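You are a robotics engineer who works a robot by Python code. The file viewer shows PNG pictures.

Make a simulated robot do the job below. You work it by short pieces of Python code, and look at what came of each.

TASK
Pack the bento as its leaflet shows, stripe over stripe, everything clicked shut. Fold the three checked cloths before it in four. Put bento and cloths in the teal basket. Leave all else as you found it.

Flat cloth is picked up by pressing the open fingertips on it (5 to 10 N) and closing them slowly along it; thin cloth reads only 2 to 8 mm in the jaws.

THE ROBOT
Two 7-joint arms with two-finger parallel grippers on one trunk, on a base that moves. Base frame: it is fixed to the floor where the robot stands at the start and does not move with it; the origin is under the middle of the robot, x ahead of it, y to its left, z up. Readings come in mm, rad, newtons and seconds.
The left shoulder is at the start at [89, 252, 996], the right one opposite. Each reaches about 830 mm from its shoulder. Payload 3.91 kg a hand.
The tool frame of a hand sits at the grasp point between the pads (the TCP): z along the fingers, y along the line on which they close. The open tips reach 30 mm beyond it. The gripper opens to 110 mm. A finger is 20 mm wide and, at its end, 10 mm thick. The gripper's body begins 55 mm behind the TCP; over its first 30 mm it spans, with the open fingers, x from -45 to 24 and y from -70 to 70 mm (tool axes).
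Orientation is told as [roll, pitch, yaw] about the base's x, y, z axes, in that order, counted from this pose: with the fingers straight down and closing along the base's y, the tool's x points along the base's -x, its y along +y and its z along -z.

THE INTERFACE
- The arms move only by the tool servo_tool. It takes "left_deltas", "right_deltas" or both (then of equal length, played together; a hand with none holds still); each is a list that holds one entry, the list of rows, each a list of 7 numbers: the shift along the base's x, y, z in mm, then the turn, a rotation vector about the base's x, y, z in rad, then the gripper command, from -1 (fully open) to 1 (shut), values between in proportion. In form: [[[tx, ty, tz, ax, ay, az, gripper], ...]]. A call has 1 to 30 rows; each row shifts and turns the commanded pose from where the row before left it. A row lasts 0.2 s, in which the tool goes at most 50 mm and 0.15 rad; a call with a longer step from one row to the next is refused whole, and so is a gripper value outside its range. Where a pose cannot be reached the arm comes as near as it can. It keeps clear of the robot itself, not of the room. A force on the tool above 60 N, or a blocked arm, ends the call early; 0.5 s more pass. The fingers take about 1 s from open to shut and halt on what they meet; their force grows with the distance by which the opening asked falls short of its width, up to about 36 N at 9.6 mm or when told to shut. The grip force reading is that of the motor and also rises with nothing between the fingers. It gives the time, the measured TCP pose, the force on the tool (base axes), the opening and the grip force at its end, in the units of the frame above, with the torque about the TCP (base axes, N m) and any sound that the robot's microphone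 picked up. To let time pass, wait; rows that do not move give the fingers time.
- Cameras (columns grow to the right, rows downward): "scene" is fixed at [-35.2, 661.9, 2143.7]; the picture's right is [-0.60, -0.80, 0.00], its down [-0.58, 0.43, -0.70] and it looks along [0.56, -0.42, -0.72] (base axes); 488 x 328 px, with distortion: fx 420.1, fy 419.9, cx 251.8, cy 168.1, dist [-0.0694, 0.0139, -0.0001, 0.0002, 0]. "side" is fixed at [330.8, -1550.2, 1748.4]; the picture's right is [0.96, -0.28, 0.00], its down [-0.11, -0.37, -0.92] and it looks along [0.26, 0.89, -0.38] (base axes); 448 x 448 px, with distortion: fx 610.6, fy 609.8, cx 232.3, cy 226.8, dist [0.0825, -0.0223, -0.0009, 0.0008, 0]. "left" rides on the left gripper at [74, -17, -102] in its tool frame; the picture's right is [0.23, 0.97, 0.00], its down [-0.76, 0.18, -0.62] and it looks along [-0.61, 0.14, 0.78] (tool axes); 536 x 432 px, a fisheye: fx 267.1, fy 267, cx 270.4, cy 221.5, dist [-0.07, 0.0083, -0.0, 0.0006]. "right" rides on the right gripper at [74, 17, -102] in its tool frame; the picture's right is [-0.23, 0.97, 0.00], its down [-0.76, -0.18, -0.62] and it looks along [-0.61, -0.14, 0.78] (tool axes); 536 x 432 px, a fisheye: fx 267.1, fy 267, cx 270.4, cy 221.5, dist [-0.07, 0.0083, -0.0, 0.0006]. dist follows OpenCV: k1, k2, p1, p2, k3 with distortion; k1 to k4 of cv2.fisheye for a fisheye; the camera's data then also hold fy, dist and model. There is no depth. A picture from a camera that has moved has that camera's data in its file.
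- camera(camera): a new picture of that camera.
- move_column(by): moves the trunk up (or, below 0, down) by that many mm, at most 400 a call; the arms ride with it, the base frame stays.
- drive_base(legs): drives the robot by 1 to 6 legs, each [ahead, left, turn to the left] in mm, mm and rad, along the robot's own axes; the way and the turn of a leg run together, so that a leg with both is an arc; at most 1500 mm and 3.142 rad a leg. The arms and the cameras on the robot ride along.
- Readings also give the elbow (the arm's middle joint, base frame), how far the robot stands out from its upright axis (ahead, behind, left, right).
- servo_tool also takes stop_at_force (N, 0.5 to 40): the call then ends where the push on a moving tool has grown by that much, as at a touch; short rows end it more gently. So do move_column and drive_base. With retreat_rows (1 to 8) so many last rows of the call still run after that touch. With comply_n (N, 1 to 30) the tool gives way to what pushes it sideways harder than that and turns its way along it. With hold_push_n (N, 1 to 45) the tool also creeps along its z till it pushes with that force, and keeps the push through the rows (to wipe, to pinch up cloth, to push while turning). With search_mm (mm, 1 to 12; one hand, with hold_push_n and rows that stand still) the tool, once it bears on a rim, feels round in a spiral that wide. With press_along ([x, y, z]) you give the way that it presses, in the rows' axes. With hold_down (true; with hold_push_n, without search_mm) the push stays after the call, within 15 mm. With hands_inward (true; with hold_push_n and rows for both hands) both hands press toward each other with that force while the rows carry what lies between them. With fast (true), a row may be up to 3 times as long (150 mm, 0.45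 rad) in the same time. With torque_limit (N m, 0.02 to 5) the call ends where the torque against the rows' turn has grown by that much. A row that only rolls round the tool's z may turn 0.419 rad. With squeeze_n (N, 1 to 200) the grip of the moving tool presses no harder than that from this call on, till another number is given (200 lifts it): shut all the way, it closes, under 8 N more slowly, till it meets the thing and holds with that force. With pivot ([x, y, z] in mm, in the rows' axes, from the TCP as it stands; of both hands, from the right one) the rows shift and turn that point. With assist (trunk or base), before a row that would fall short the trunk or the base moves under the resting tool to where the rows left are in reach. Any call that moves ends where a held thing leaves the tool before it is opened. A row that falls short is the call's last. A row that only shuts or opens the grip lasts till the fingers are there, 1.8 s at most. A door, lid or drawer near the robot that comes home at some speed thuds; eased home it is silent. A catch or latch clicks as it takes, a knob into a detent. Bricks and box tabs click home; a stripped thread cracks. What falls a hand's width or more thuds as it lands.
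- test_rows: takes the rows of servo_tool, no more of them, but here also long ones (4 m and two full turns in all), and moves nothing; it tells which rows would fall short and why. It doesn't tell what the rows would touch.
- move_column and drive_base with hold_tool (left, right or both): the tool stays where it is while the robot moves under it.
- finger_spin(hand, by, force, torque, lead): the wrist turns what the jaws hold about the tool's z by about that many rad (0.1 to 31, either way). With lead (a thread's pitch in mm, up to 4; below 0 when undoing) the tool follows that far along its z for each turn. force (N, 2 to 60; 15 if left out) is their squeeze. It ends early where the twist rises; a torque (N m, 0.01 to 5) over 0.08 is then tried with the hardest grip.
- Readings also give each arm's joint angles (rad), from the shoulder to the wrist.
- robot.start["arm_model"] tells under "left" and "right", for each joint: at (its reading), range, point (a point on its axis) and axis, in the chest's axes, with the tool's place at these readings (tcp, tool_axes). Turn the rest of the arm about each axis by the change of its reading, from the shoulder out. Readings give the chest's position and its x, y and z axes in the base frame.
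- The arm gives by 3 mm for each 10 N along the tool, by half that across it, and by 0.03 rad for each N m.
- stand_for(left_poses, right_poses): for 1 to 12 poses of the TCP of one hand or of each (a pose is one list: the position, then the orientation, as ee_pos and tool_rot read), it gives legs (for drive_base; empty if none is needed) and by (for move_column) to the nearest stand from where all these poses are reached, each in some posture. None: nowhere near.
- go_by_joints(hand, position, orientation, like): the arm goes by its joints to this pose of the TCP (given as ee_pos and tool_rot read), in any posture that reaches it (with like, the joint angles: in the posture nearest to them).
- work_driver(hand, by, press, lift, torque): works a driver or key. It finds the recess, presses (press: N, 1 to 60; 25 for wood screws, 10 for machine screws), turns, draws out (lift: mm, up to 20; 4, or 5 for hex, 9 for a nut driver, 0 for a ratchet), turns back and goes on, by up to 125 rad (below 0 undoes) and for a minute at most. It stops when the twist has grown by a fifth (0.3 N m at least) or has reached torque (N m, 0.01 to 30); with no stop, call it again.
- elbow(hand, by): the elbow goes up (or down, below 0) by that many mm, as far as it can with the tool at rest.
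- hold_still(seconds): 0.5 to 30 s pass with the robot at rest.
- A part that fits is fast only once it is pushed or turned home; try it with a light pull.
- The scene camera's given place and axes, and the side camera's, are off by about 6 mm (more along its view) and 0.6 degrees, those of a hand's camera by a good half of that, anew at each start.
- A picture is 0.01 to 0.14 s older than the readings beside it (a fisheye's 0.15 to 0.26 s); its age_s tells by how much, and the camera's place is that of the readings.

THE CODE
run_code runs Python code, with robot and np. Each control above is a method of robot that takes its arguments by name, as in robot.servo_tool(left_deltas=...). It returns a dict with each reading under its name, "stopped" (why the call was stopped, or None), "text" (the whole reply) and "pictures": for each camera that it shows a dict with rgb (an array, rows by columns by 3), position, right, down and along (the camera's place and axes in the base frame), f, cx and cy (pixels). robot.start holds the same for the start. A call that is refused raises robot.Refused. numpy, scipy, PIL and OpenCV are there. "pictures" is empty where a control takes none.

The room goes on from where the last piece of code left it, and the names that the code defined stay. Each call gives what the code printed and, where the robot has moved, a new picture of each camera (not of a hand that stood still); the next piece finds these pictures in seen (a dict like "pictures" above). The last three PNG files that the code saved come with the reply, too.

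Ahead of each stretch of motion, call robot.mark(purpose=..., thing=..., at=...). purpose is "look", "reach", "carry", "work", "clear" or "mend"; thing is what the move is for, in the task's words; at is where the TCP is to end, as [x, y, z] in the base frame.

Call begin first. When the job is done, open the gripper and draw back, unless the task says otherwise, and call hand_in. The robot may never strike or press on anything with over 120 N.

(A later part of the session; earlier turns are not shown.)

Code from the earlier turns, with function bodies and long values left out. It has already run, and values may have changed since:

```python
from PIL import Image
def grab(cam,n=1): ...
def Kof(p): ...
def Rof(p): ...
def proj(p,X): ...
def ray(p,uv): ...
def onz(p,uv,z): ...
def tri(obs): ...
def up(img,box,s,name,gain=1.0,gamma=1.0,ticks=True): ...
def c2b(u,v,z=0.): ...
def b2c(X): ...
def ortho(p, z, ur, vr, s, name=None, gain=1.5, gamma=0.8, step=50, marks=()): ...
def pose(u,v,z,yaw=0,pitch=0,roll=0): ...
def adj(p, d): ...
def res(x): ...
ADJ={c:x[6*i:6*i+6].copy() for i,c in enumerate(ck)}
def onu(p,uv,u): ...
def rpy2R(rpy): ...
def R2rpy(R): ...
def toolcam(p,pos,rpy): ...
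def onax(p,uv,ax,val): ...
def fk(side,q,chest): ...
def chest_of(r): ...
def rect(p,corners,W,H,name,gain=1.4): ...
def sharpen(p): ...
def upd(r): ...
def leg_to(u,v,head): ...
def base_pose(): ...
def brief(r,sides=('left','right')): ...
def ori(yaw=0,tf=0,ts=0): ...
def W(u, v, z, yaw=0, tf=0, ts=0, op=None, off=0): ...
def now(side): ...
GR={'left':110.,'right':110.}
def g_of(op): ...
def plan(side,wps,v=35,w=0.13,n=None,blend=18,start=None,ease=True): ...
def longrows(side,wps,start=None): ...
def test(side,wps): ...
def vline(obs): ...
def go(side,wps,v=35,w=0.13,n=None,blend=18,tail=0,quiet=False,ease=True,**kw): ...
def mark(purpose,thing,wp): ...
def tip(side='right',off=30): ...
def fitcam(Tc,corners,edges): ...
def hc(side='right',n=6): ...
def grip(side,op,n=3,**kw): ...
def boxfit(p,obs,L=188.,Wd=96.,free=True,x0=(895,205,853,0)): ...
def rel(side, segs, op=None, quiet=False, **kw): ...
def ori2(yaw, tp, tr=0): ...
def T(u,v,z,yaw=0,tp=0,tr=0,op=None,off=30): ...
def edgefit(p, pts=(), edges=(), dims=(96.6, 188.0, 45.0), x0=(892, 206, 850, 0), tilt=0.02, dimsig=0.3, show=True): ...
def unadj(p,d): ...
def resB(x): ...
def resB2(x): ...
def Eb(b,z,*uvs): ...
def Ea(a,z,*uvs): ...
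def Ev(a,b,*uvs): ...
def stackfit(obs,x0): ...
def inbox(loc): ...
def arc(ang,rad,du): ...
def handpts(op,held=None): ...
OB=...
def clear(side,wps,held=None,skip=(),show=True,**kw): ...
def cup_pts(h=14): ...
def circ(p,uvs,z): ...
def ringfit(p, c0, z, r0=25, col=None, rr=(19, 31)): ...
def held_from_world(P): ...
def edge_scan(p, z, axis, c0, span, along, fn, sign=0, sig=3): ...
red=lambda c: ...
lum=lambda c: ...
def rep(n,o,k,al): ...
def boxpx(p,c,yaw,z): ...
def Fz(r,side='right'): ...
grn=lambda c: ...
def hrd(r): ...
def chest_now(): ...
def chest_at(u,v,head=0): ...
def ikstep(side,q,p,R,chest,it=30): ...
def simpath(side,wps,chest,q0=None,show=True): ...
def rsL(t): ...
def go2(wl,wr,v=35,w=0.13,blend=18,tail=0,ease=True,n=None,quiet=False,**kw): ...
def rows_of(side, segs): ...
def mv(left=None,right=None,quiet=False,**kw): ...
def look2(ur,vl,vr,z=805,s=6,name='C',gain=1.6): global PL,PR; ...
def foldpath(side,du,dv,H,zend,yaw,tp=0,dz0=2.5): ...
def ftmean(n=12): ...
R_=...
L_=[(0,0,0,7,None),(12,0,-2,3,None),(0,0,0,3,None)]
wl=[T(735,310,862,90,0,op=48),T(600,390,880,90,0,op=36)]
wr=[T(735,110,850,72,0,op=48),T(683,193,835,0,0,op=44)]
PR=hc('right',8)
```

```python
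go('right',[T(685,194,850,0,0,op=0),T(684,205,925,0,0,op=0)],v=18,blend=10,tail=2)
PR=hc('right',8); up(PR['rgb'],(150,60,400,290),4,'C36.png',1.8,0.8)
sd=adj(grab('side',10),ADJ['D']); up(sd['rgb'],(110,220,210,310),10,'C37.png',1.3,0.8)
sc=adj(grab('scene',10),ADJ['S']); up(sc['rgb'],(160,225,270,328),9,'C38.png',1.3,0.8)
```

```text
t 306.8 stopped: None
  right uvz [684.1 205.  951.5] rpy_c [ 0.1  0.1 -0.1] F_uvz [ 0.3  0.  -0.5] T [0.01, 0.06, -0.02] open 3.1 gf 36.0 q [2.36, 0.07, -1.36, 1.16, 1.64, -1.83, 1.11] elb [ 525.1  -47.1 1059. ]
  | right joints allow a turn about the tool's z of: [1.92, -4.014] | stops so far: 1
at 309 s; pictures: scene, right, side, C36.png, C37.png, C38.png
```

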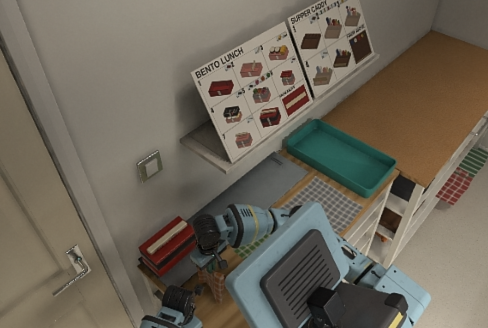

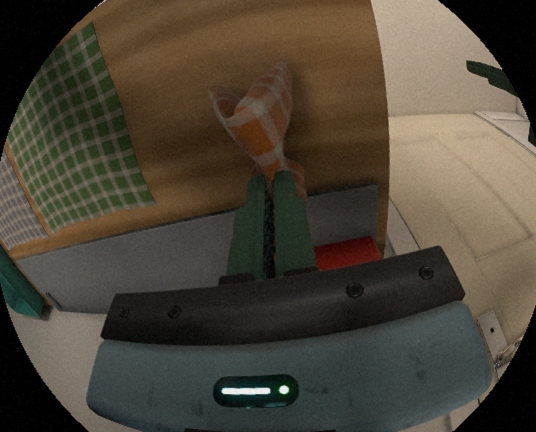

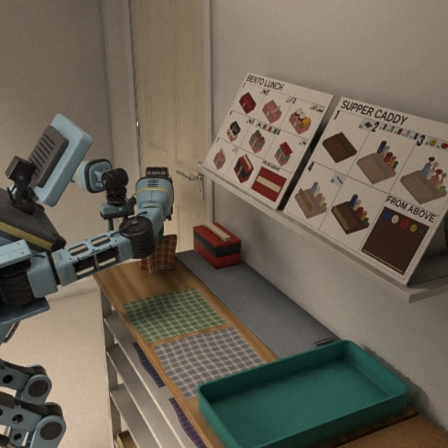

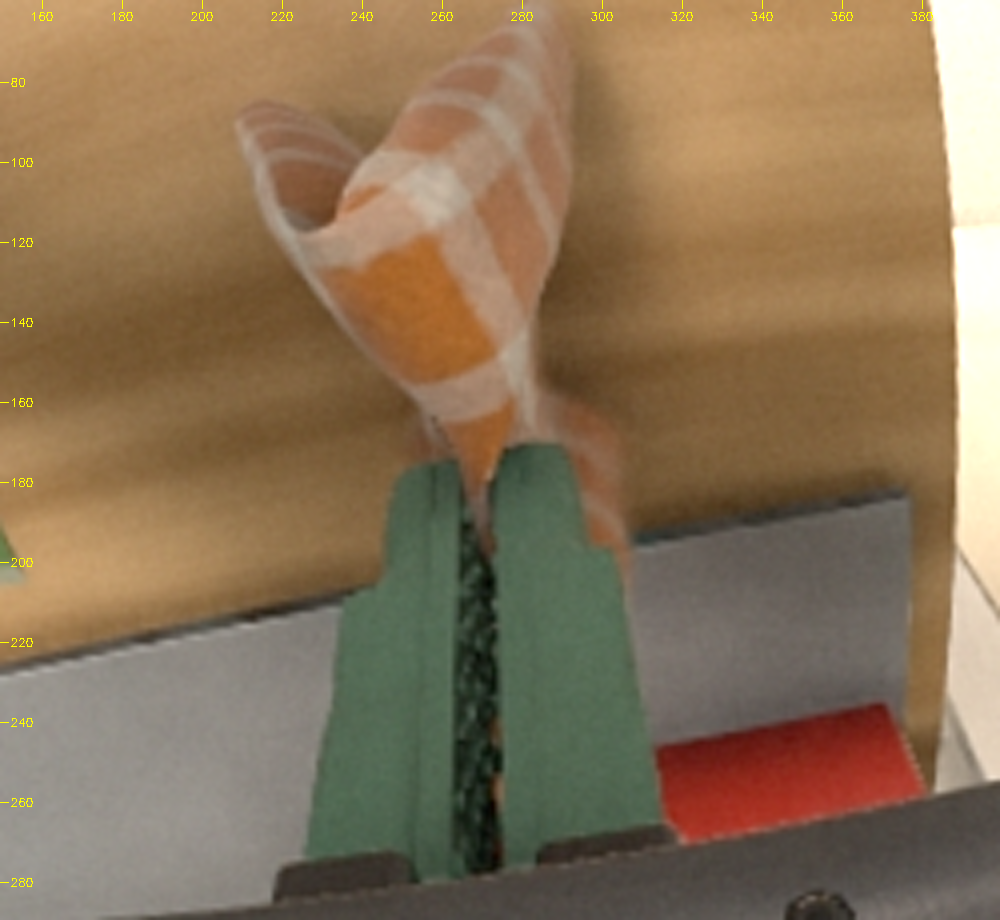

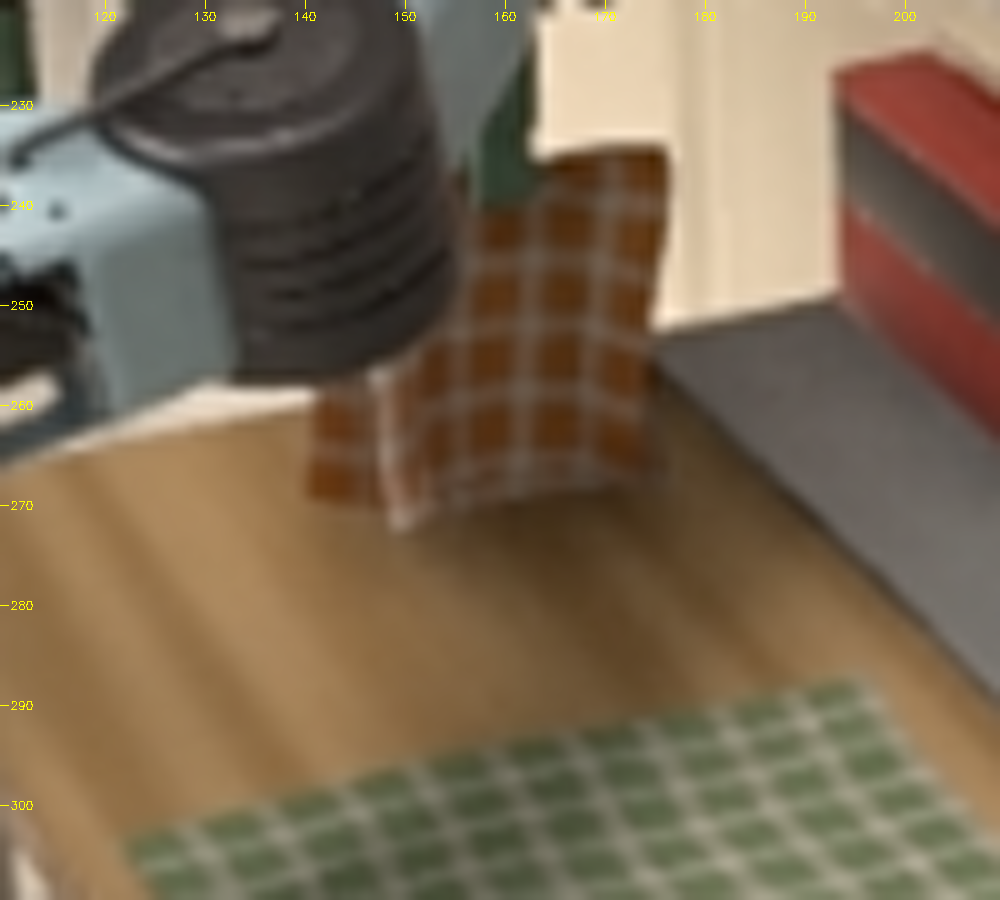

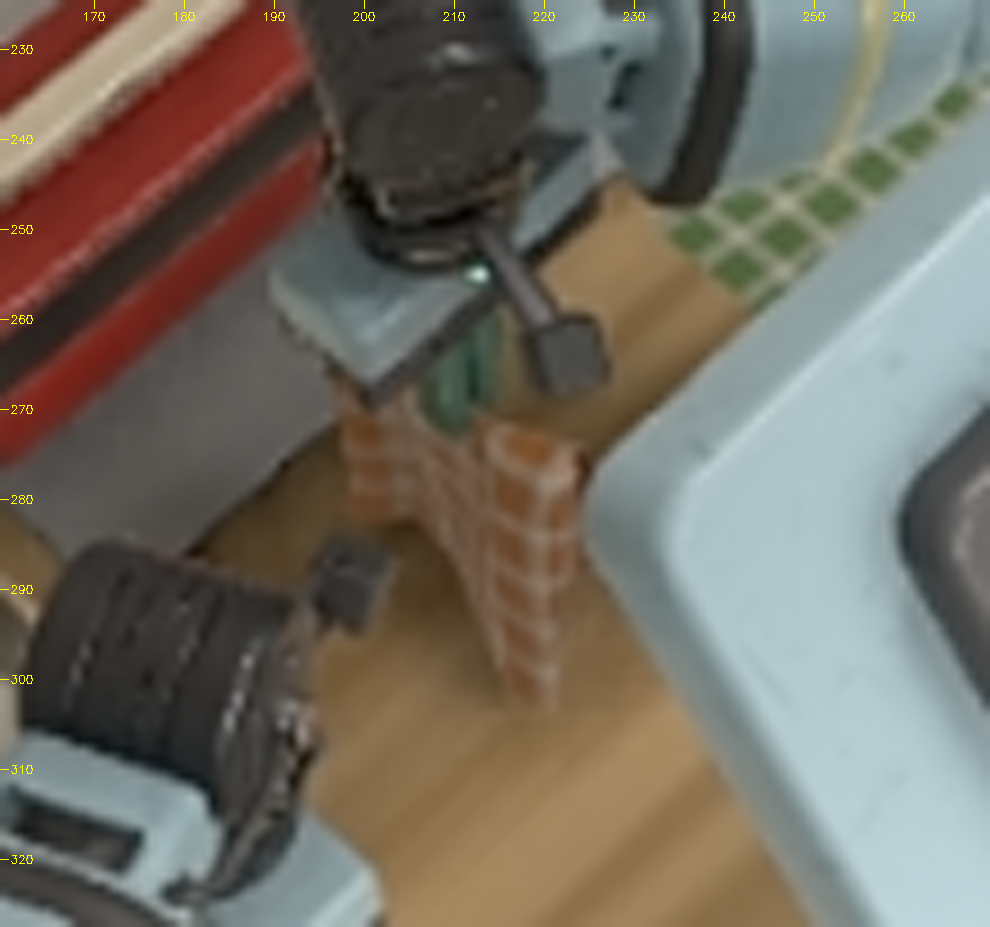

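```python
go('right',[T(684,243,922,0,0,op=0),T(684,225,908,0,0),T(684,160,856,0,0),T(684,122,826,0,0),T(684,106,814,0,0)],v=15,blend=7,tail=2)
PR=hc('right',8); up(PR['rgb'],(180,40,480,290),3.5,'C39.png',1.8,0.8)
ortho(PR,804,(590,780),(30,280),4,'C40.png',1.8,0.8,step=10)
sc=adj(grab('scene',10),ADJ['S']); up(sc['rgb'],(160,225,270,328),9,'C41.png',1.3,0.8)
```

```text
t 312.5 stopped: None
  right uvz [683.5 105.6 843.7] rpy_c [0.2 0.  0.1] F_uvz [0.2 0.6 0. ] T [-0.04, 0.06, 0.0] open 3.1 gf 35.6 q [2.19, 0.39, -1.45, 1.49, 1.56, -1.69, 1.09] elb [ 516.2 -151.5  997.1]
  | right joints allow a turn about the tool's z of: [1.92, -4.014] | stops so far: 1
at 313 s; pictures: scene, right, side, C39.png, C40.png, C41.png
```

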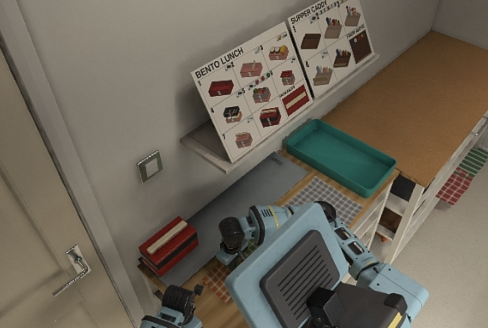

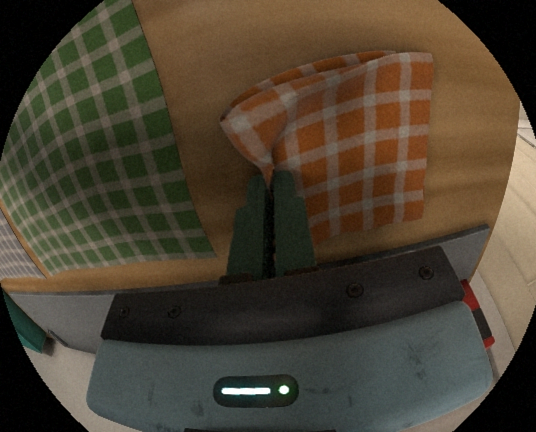

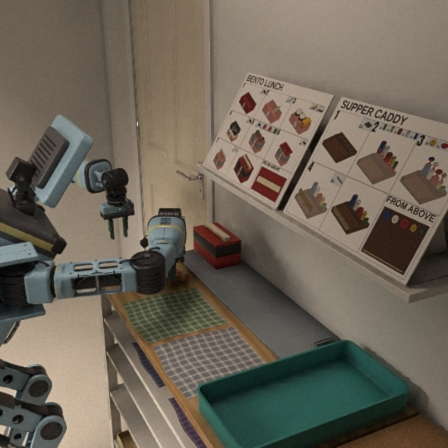

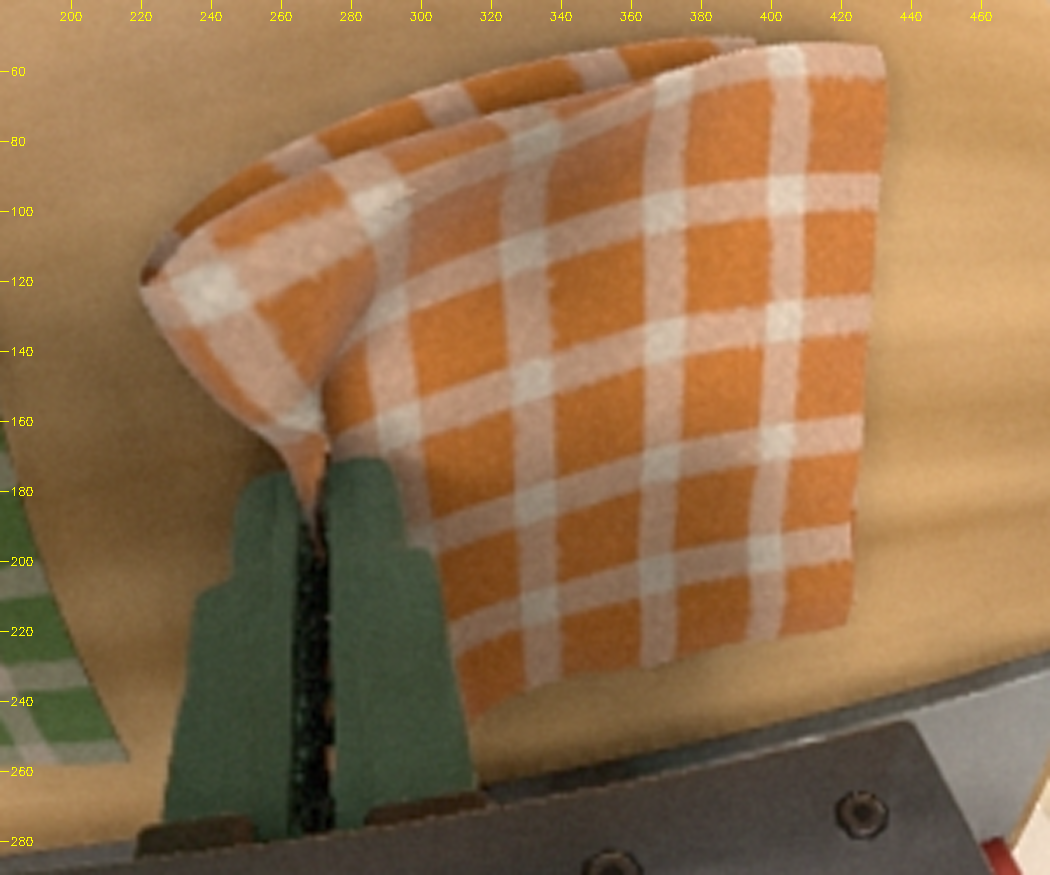

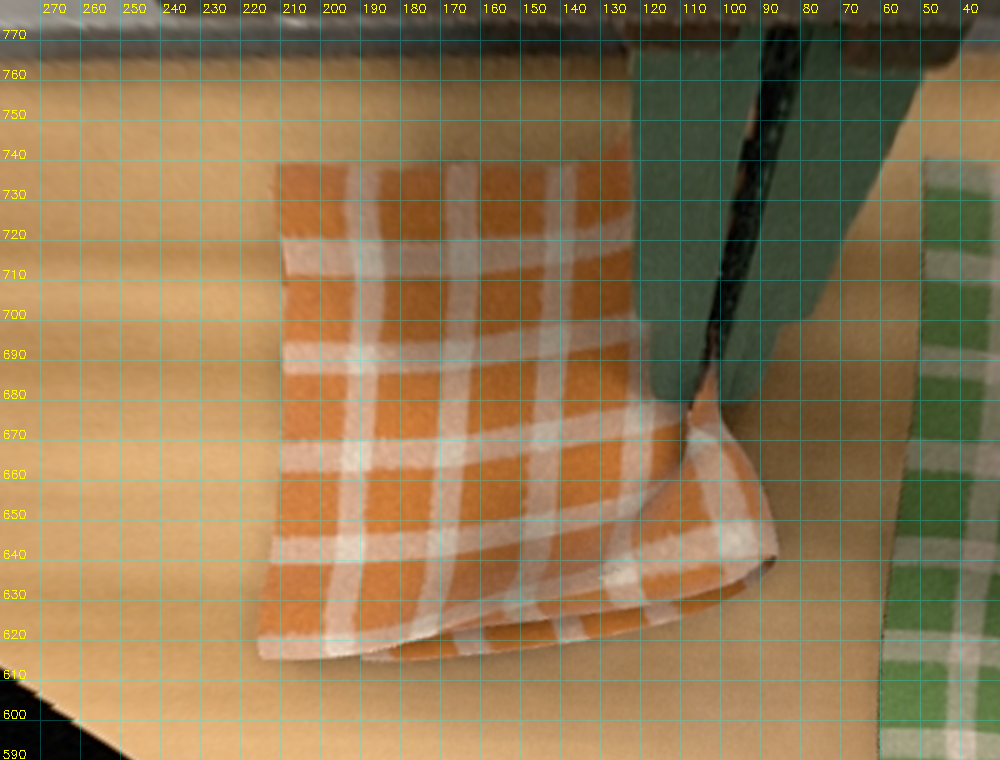

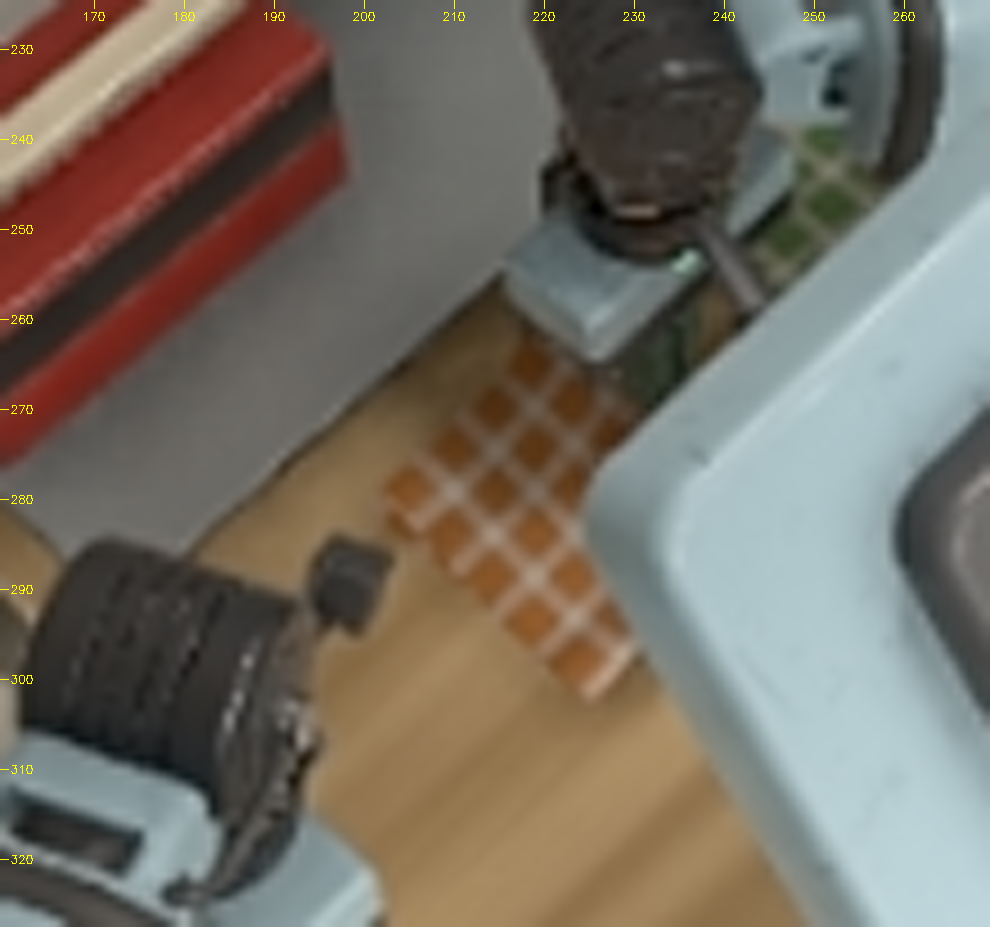

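```python
mark('clear','orange checked cloth',T(684,86,850,0,0))
GR['right']=4
r=mv(right=[(0,-1,-2,1,8),(0,-17,0,4,42),(0,-3,10,1,42),(0,0,28,1,42),(0,0,0,2,42)])
PR=hc('right',8); up(PR['rgb'],(200,40,500,290),3.5,'C42.png',1.8,0.8)
ortho(PR,804,(590,780),(30,280),4,'C43.png',1.8,0.8,step=10)
sd=adj(grab('side',10),ADJ['D']); up(sd['rgb'],(110,230,210,310),10,'C44.png',1.3,0.8)
```

```text
t 314.4 None []
   right tip [683.8  84.7 850. ] F [ 0.2  0.2 -0.2] T [-0.02, 0.04, 0.0] open 42.1 gf 0.0
at 314 s; pictures: scene, right, side, C42.png, C43.png, C44.png
```

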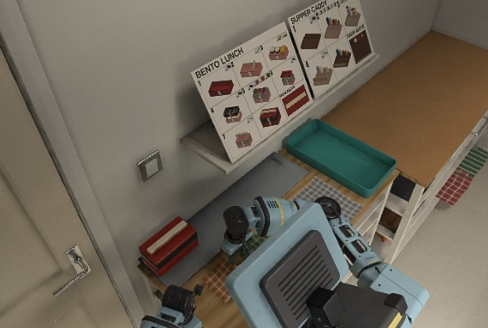

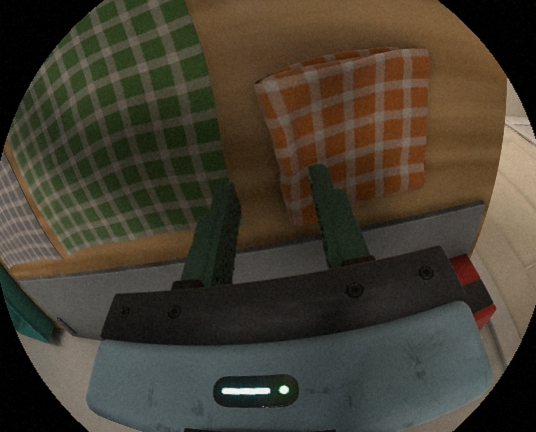

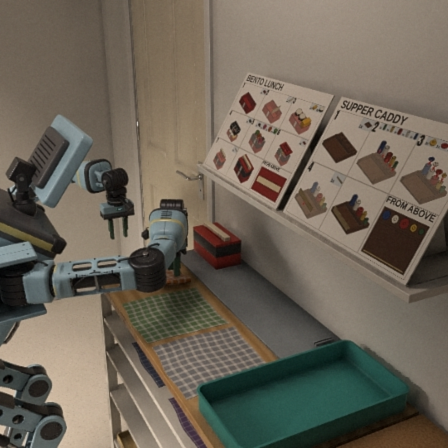

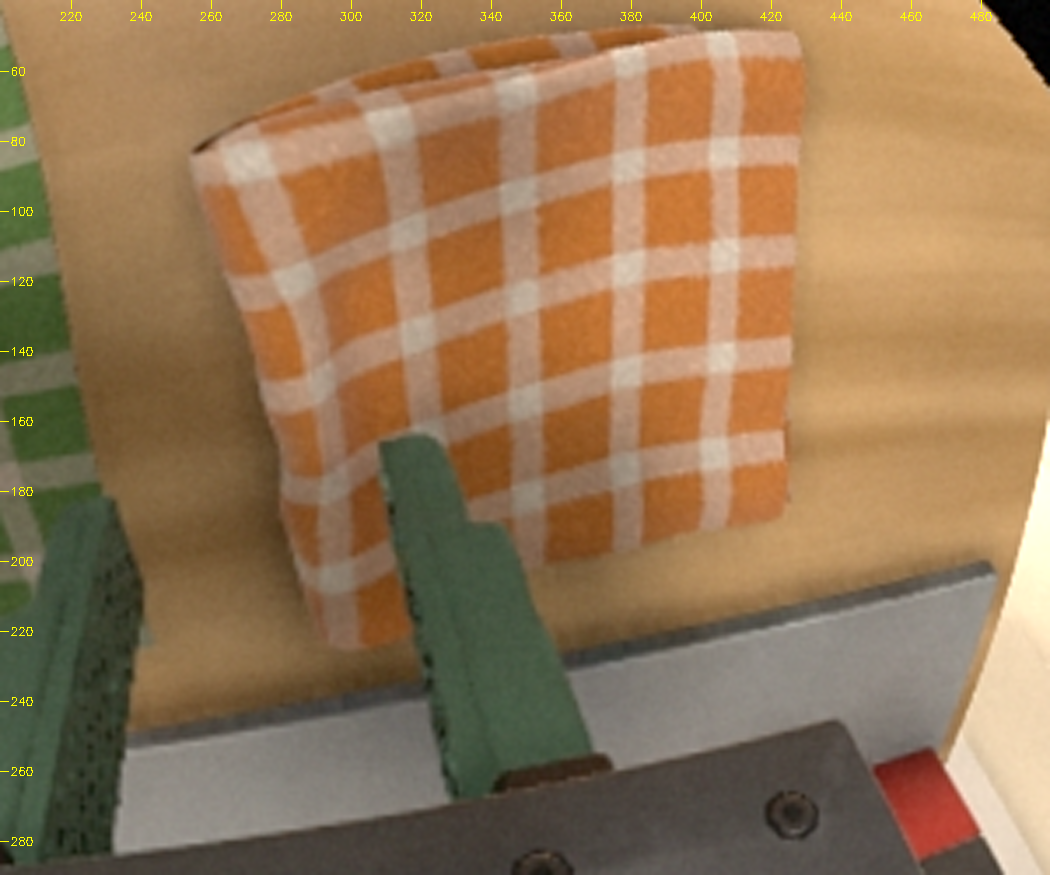

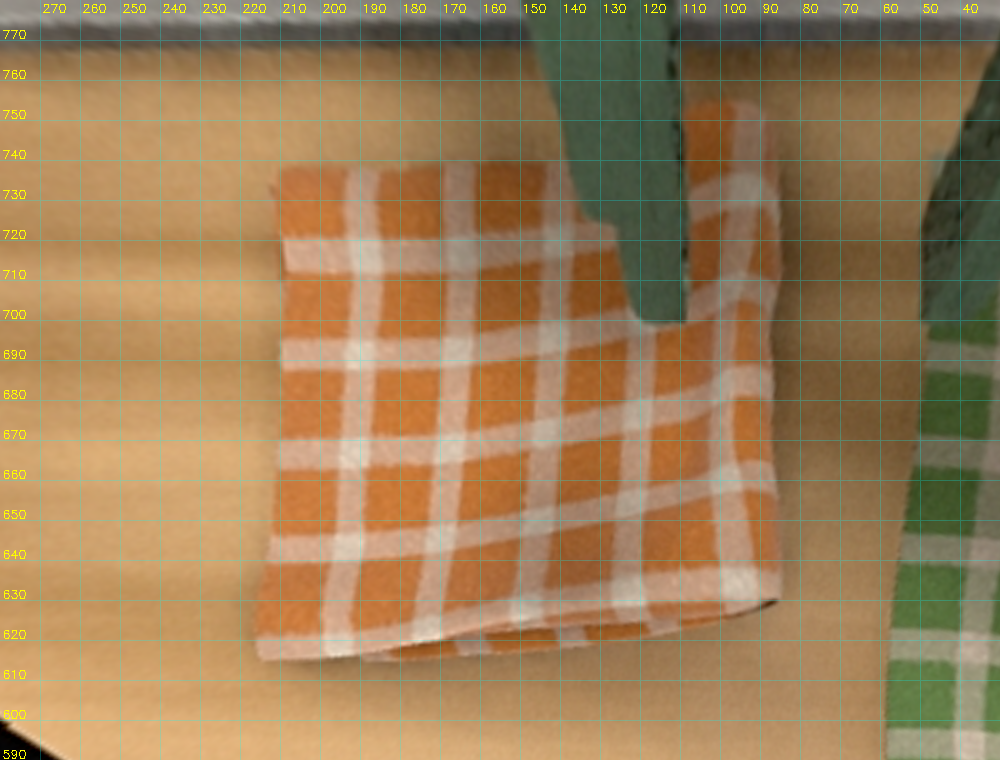

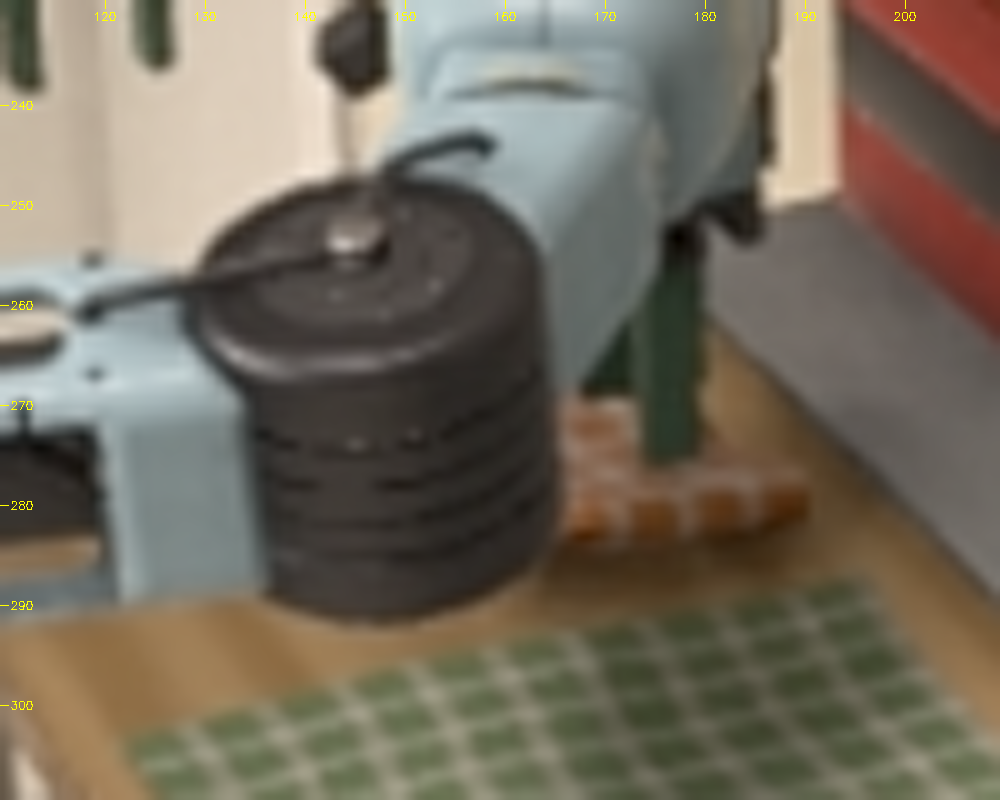

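```python
OB['orangeC']=(612,756,85,218,800,822)
robot.mark(purpose='reach',thing='green checked cloth',at=[float(a) for a in c2b(618,-168,860)])
leg=leg_to(108,-70,0); print(leg)
r=upd(robot.drive_base(legs=[leg])); brief(r); print(base_pose(), b2c([base_pose()[0],base_pose()[1],0]), tip('left'),tip('right'))
PR=hc('right',6); ortho(PR,800,(560,790),(-420,80),2.1,'C45.png',1.6,0.8,step=20)
sd=adj(grab('side',10),ADJ['D']); ortho(sd,800,(440,800),(-520,360),1.2,'C46.png',1.3,0.8,step=50)
```

```text
[0.9159623223017662, -275.5420374960025, 0.0040000000000000036]
t 317.7 stopped: None
  left uvz [598.5 115.1 909.8] rpy_c [-0.2 -0.2 90. ] F_uvz [ 0.2 -0.2  0.2] T [0.01, 0.02, 0.0] open 37.2 gf 0.1 q [2.48, 0.76, -1.61, 1.92, -1.33, 1.65, -0.4] elb [ 452.7  385.4 1067.9]
  right uvz [ 682.4 -190.1  880.1] rpy_c [ 0.2  0.1 -0.1] F_uvz [ 0.2 -0.  -0.3] T [-0.0, 0.03, 0.0] open 42.1 gf 0.0 q [2.23, 0.43, -1.4, 1.5, 1.59, -1.76, 1.06] elb [ 509.4 -439.8 1012. ]
  | stops so far: 1
[122.5, -50.3, 0.189] [110.2 -73.4   0. ] [598.7 115.2 879.8] [ 682.4 -190.   850.1]
at 318 s; pictures: scene, right, left, side, C45.png, C46.png
```

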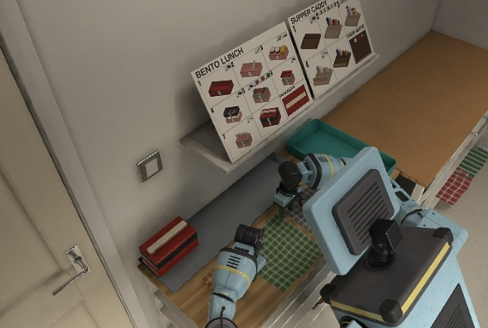

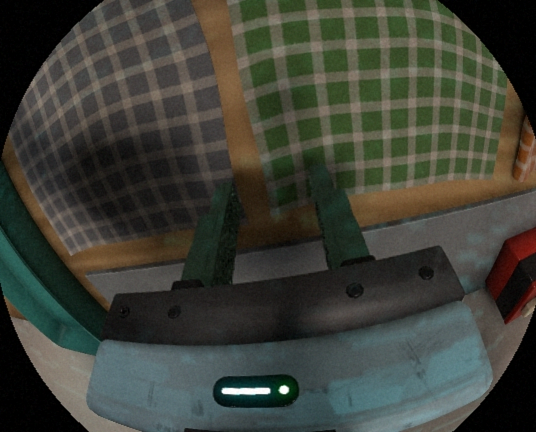

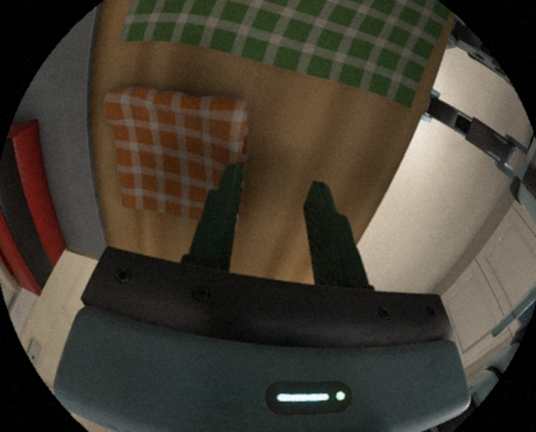

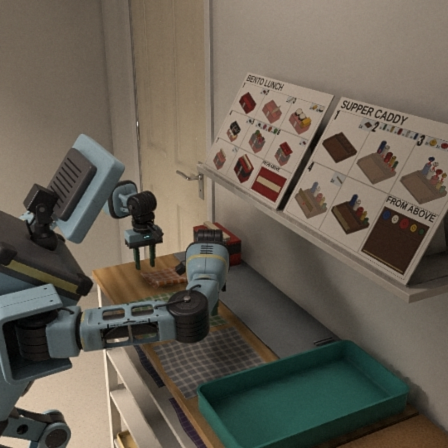

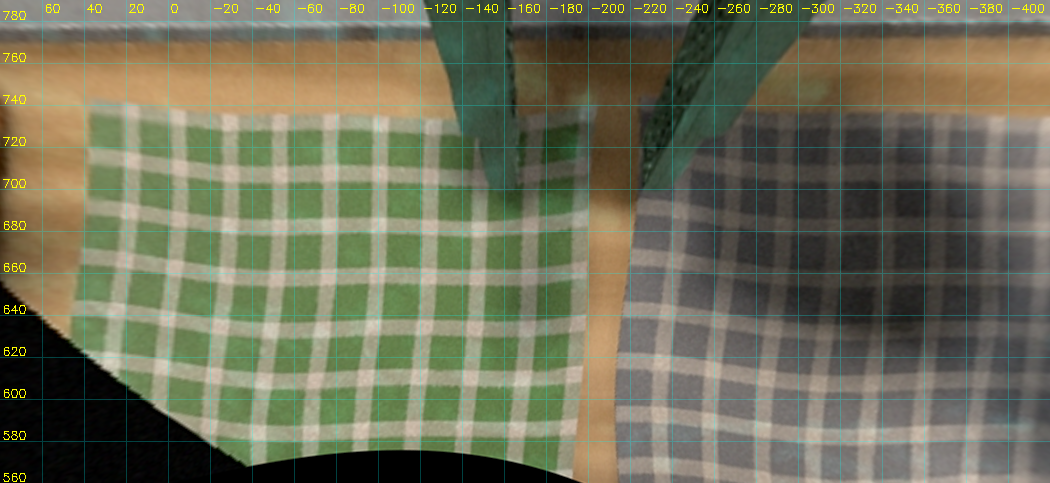

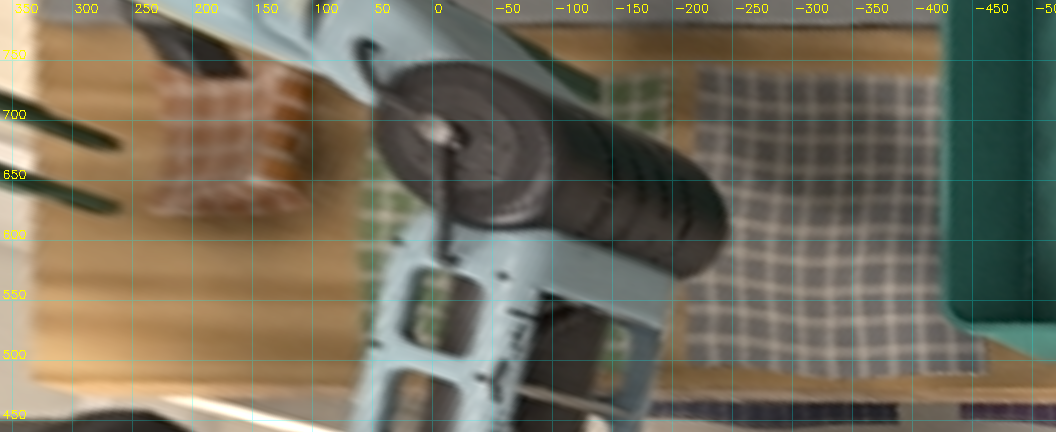

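```python
mark('reach','green checked cloth',T(614.5,-167,801,90,0))
wl=[T(610,55,862,90,0,op=42),T(620,18,826,90,0,op=44)]; wr=[T(640,-176,845,55,0,op=44),T(614.5,-167,822,90,0,op=44)]
go2(wl,wr,v=35,w=0.14,tail=2)
PL=hc('left',6); PR=hc('right',6)
a=ortho(PL,804,(480,760),(-40,80),3.6,None,1.6,0.8,step=10); b=ortho(PR,800,(480,760),(-225,-105),3.6,None,1.8,0.8,step=10)
Image.fromarray(np.hstack([a,b])).save('C47.png')
```

```text
t 320.7 stopped: None
  left uvz [620.3  18.4 855.7] rpy_c [ 0.  -0.3 89.8] F_uvz [0.  0.2 0. ] T [-0.04, -0.0, 0.01] open 43.4 gf 0.1 q [2.38, 0.48, -1.65, 1.77, -1.42, 1.55, -0.29] elb [ 505.6  303.5 1050.1]
  right uvz [ 614.6 -166.6  852.2] rpy_c [ 0.  -0.1 90.2] F_uvz [ 1.9  0.8 -4.7] T [-0.09, 0.32, 0.0] open 42.1 gf 0.1 q [2.16, 0.47, -1.4, 1.78, 1.57, -1.73, -0.27] elb [ 505.  -450.9  992. ]
  | left joints allow a turn about the tool's z of: [2.618, -3.316] | right joints allow a turn about the tool's z of: [3.142, -2.618] | stops so far: 1
  tips [620.3  18.6 825.7] [ 614.6 -166.5  822.2]
at 321 s; pictures: scene, right, left, side, C47.png
```

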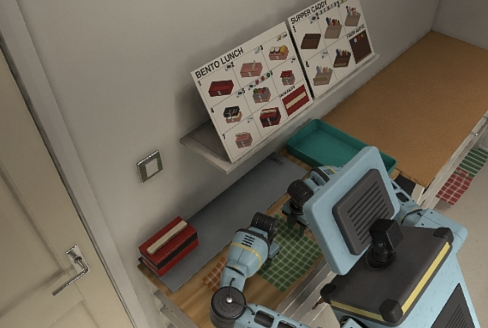

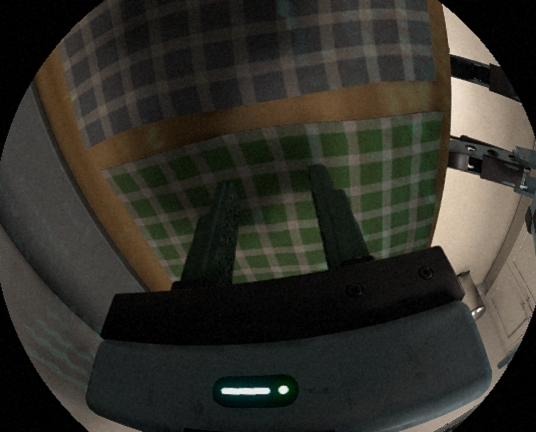

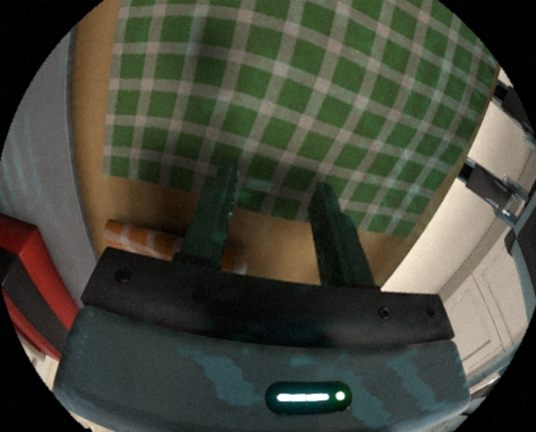

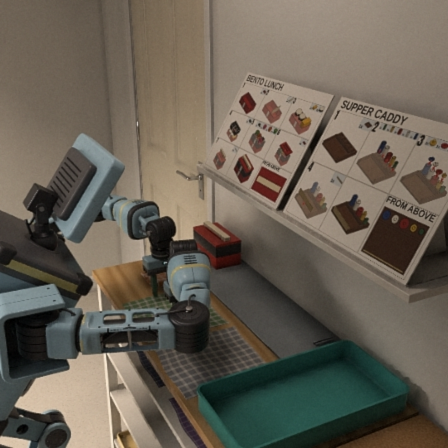

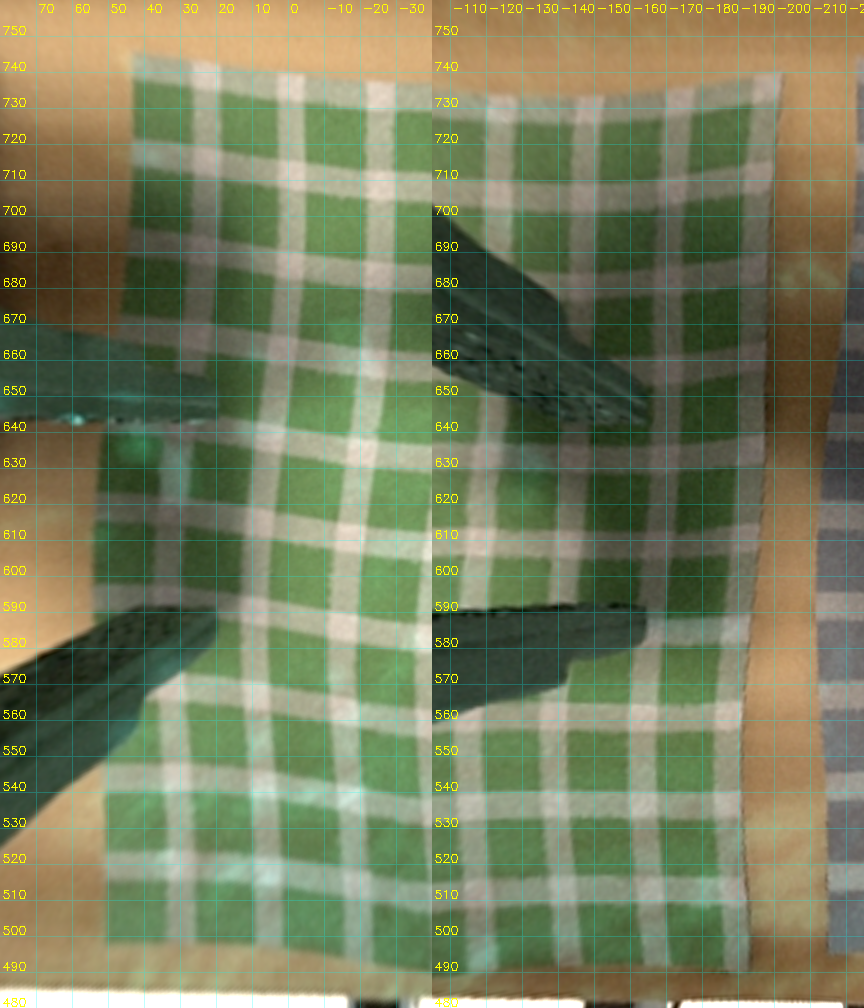

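```python
r=mv([(-0.3,3.5,-15,2,None),(0,0,-11,5,None)],[(-1.4,2.5,-15.5,2,None),(0,0,-11,5,None)],stop_at_force=3)
mark('work','green checked cloth',T(708,-165,810,90,0))
GR['left']=43.4; GR['right']=42.1
r=mv([(0,0,0,3,None),(0,0.6,0,10,0),(0,0,0,1,0)],[(0,0,0,3,None),(0,-0.6,0,10,0),(0,0,0,1,0)],hold_push_n=7)
PL=hc('left',6); PR=hc('right',6)
a=ortho(PL,804,(480,760),(-80,80),3.3,None,1.6,0.8,step=10); b=ortho(PR,800,(480,760),(-225,-65),3.3,None,1.8,0.8,step=10)
Image.fromarray(np.hstack([a,b])).save('C48.png')
```

```text
t 322.7 stopped in row 6 (left hand): the force on the tool changed by as much as was asked; the commanded pose now lies on the row's line, as far along as the tool got []
   left tip [619.8  21.8 805.7] F [ 0.1 -0.3  0.5] T [0.05, -0.01, -0.01] open 43.4 gf 0.0
   right tip [ 612.4 -164.1  800.2] F [0.  0.2 0. ] T [-0.03, -0.0, 0.01] open 42.1 gf 0.0
t 328.0 None []
   left tip [619.9  22.1 805.4] F [-0.9 -0.8  5.1] T [-0.02, 0.01, -0.02] open 2.1 gf 35.9
   right tip [ 612.9 -164.4  799.8] F [-1.   1.2  8.1] T [-0.03, 0.08, 0.01] open 2.1 gf 29.1
at 328 s; pictures: scene, right, left, side, C48.png
```

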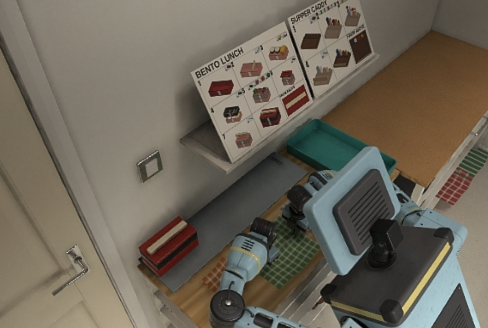

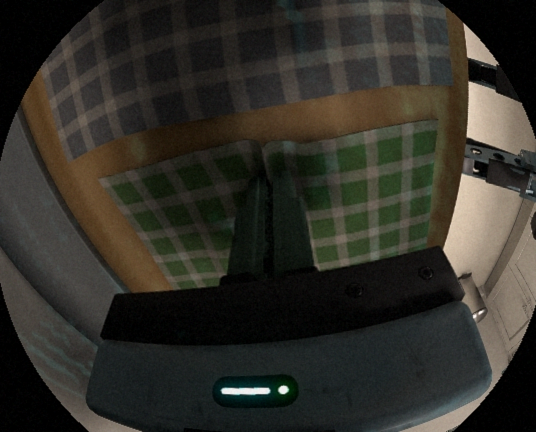

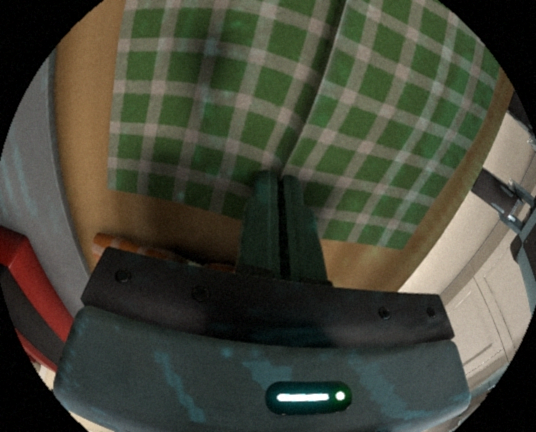

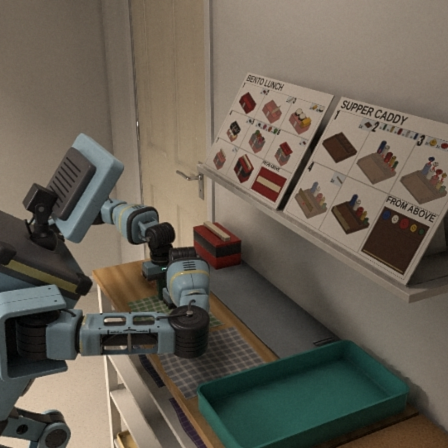

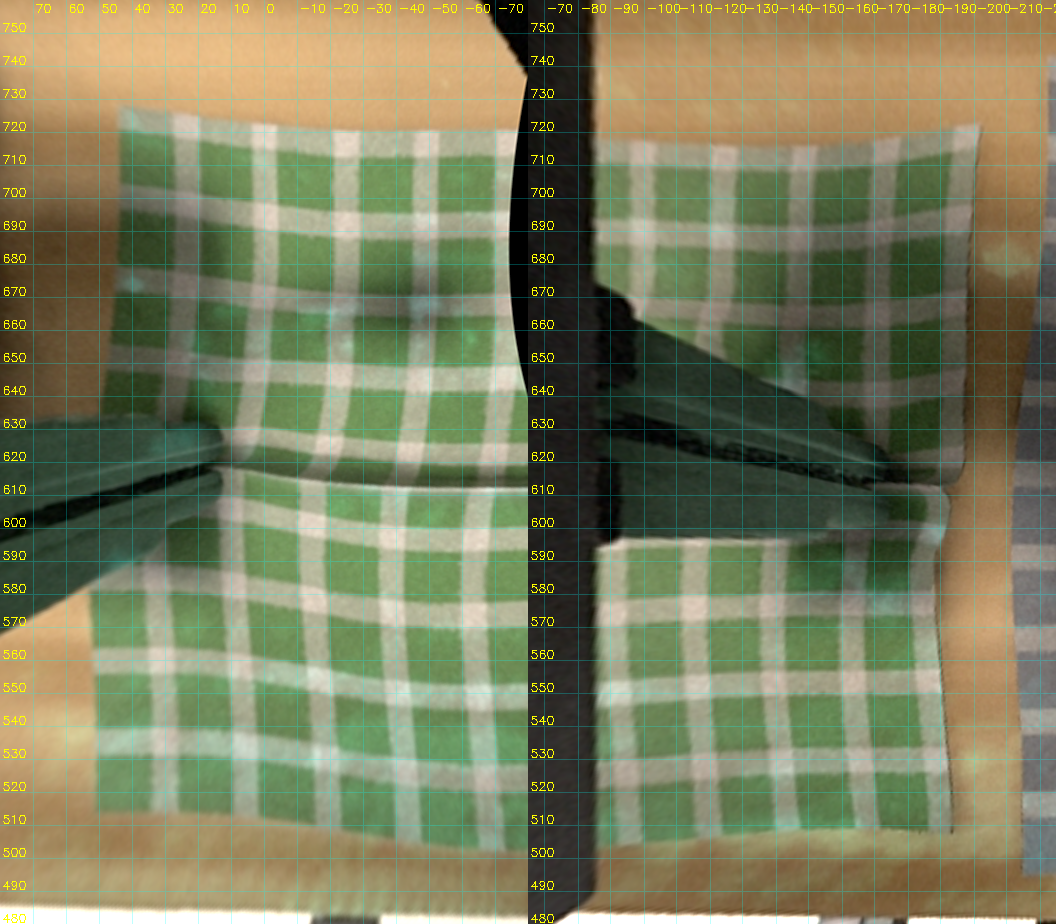

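```python
def path_rel(side,P,yaw,op=0):
    t=tip(side); return [T(t[0]+a,t[1]+b,t[2]+c,yaw,0,op=op) for a,b,c in P]
P=[(-3,0,20),(-22,0,75),(-42,0,125)]
go2(path_rel('left',P,90),path_rel('right',P,90),v=20,blend=10,tail=2,quiet=True); print(tip('left'),tip('right'))
sc=adj(grab('scene',6),ADJ['S']); up(sc['rgb'],(215,165,335,305),7,'C49.png',1.3,0.8)
PL=hc('left',4);PR=hc('right',4); Image.fromarray(np.hstack([np.clip(PL['rgb']*1.5,0,255),np.clip(PR['rgb']*1.8,0,255)]).astype(np.uint8)).save('C50.png')
```

```text
[578.2  22.2 927. ] [ 571.3 -165.1  921.3]
at 331 s; pictures: scene, right, left, side, C49.png, C50.png
```

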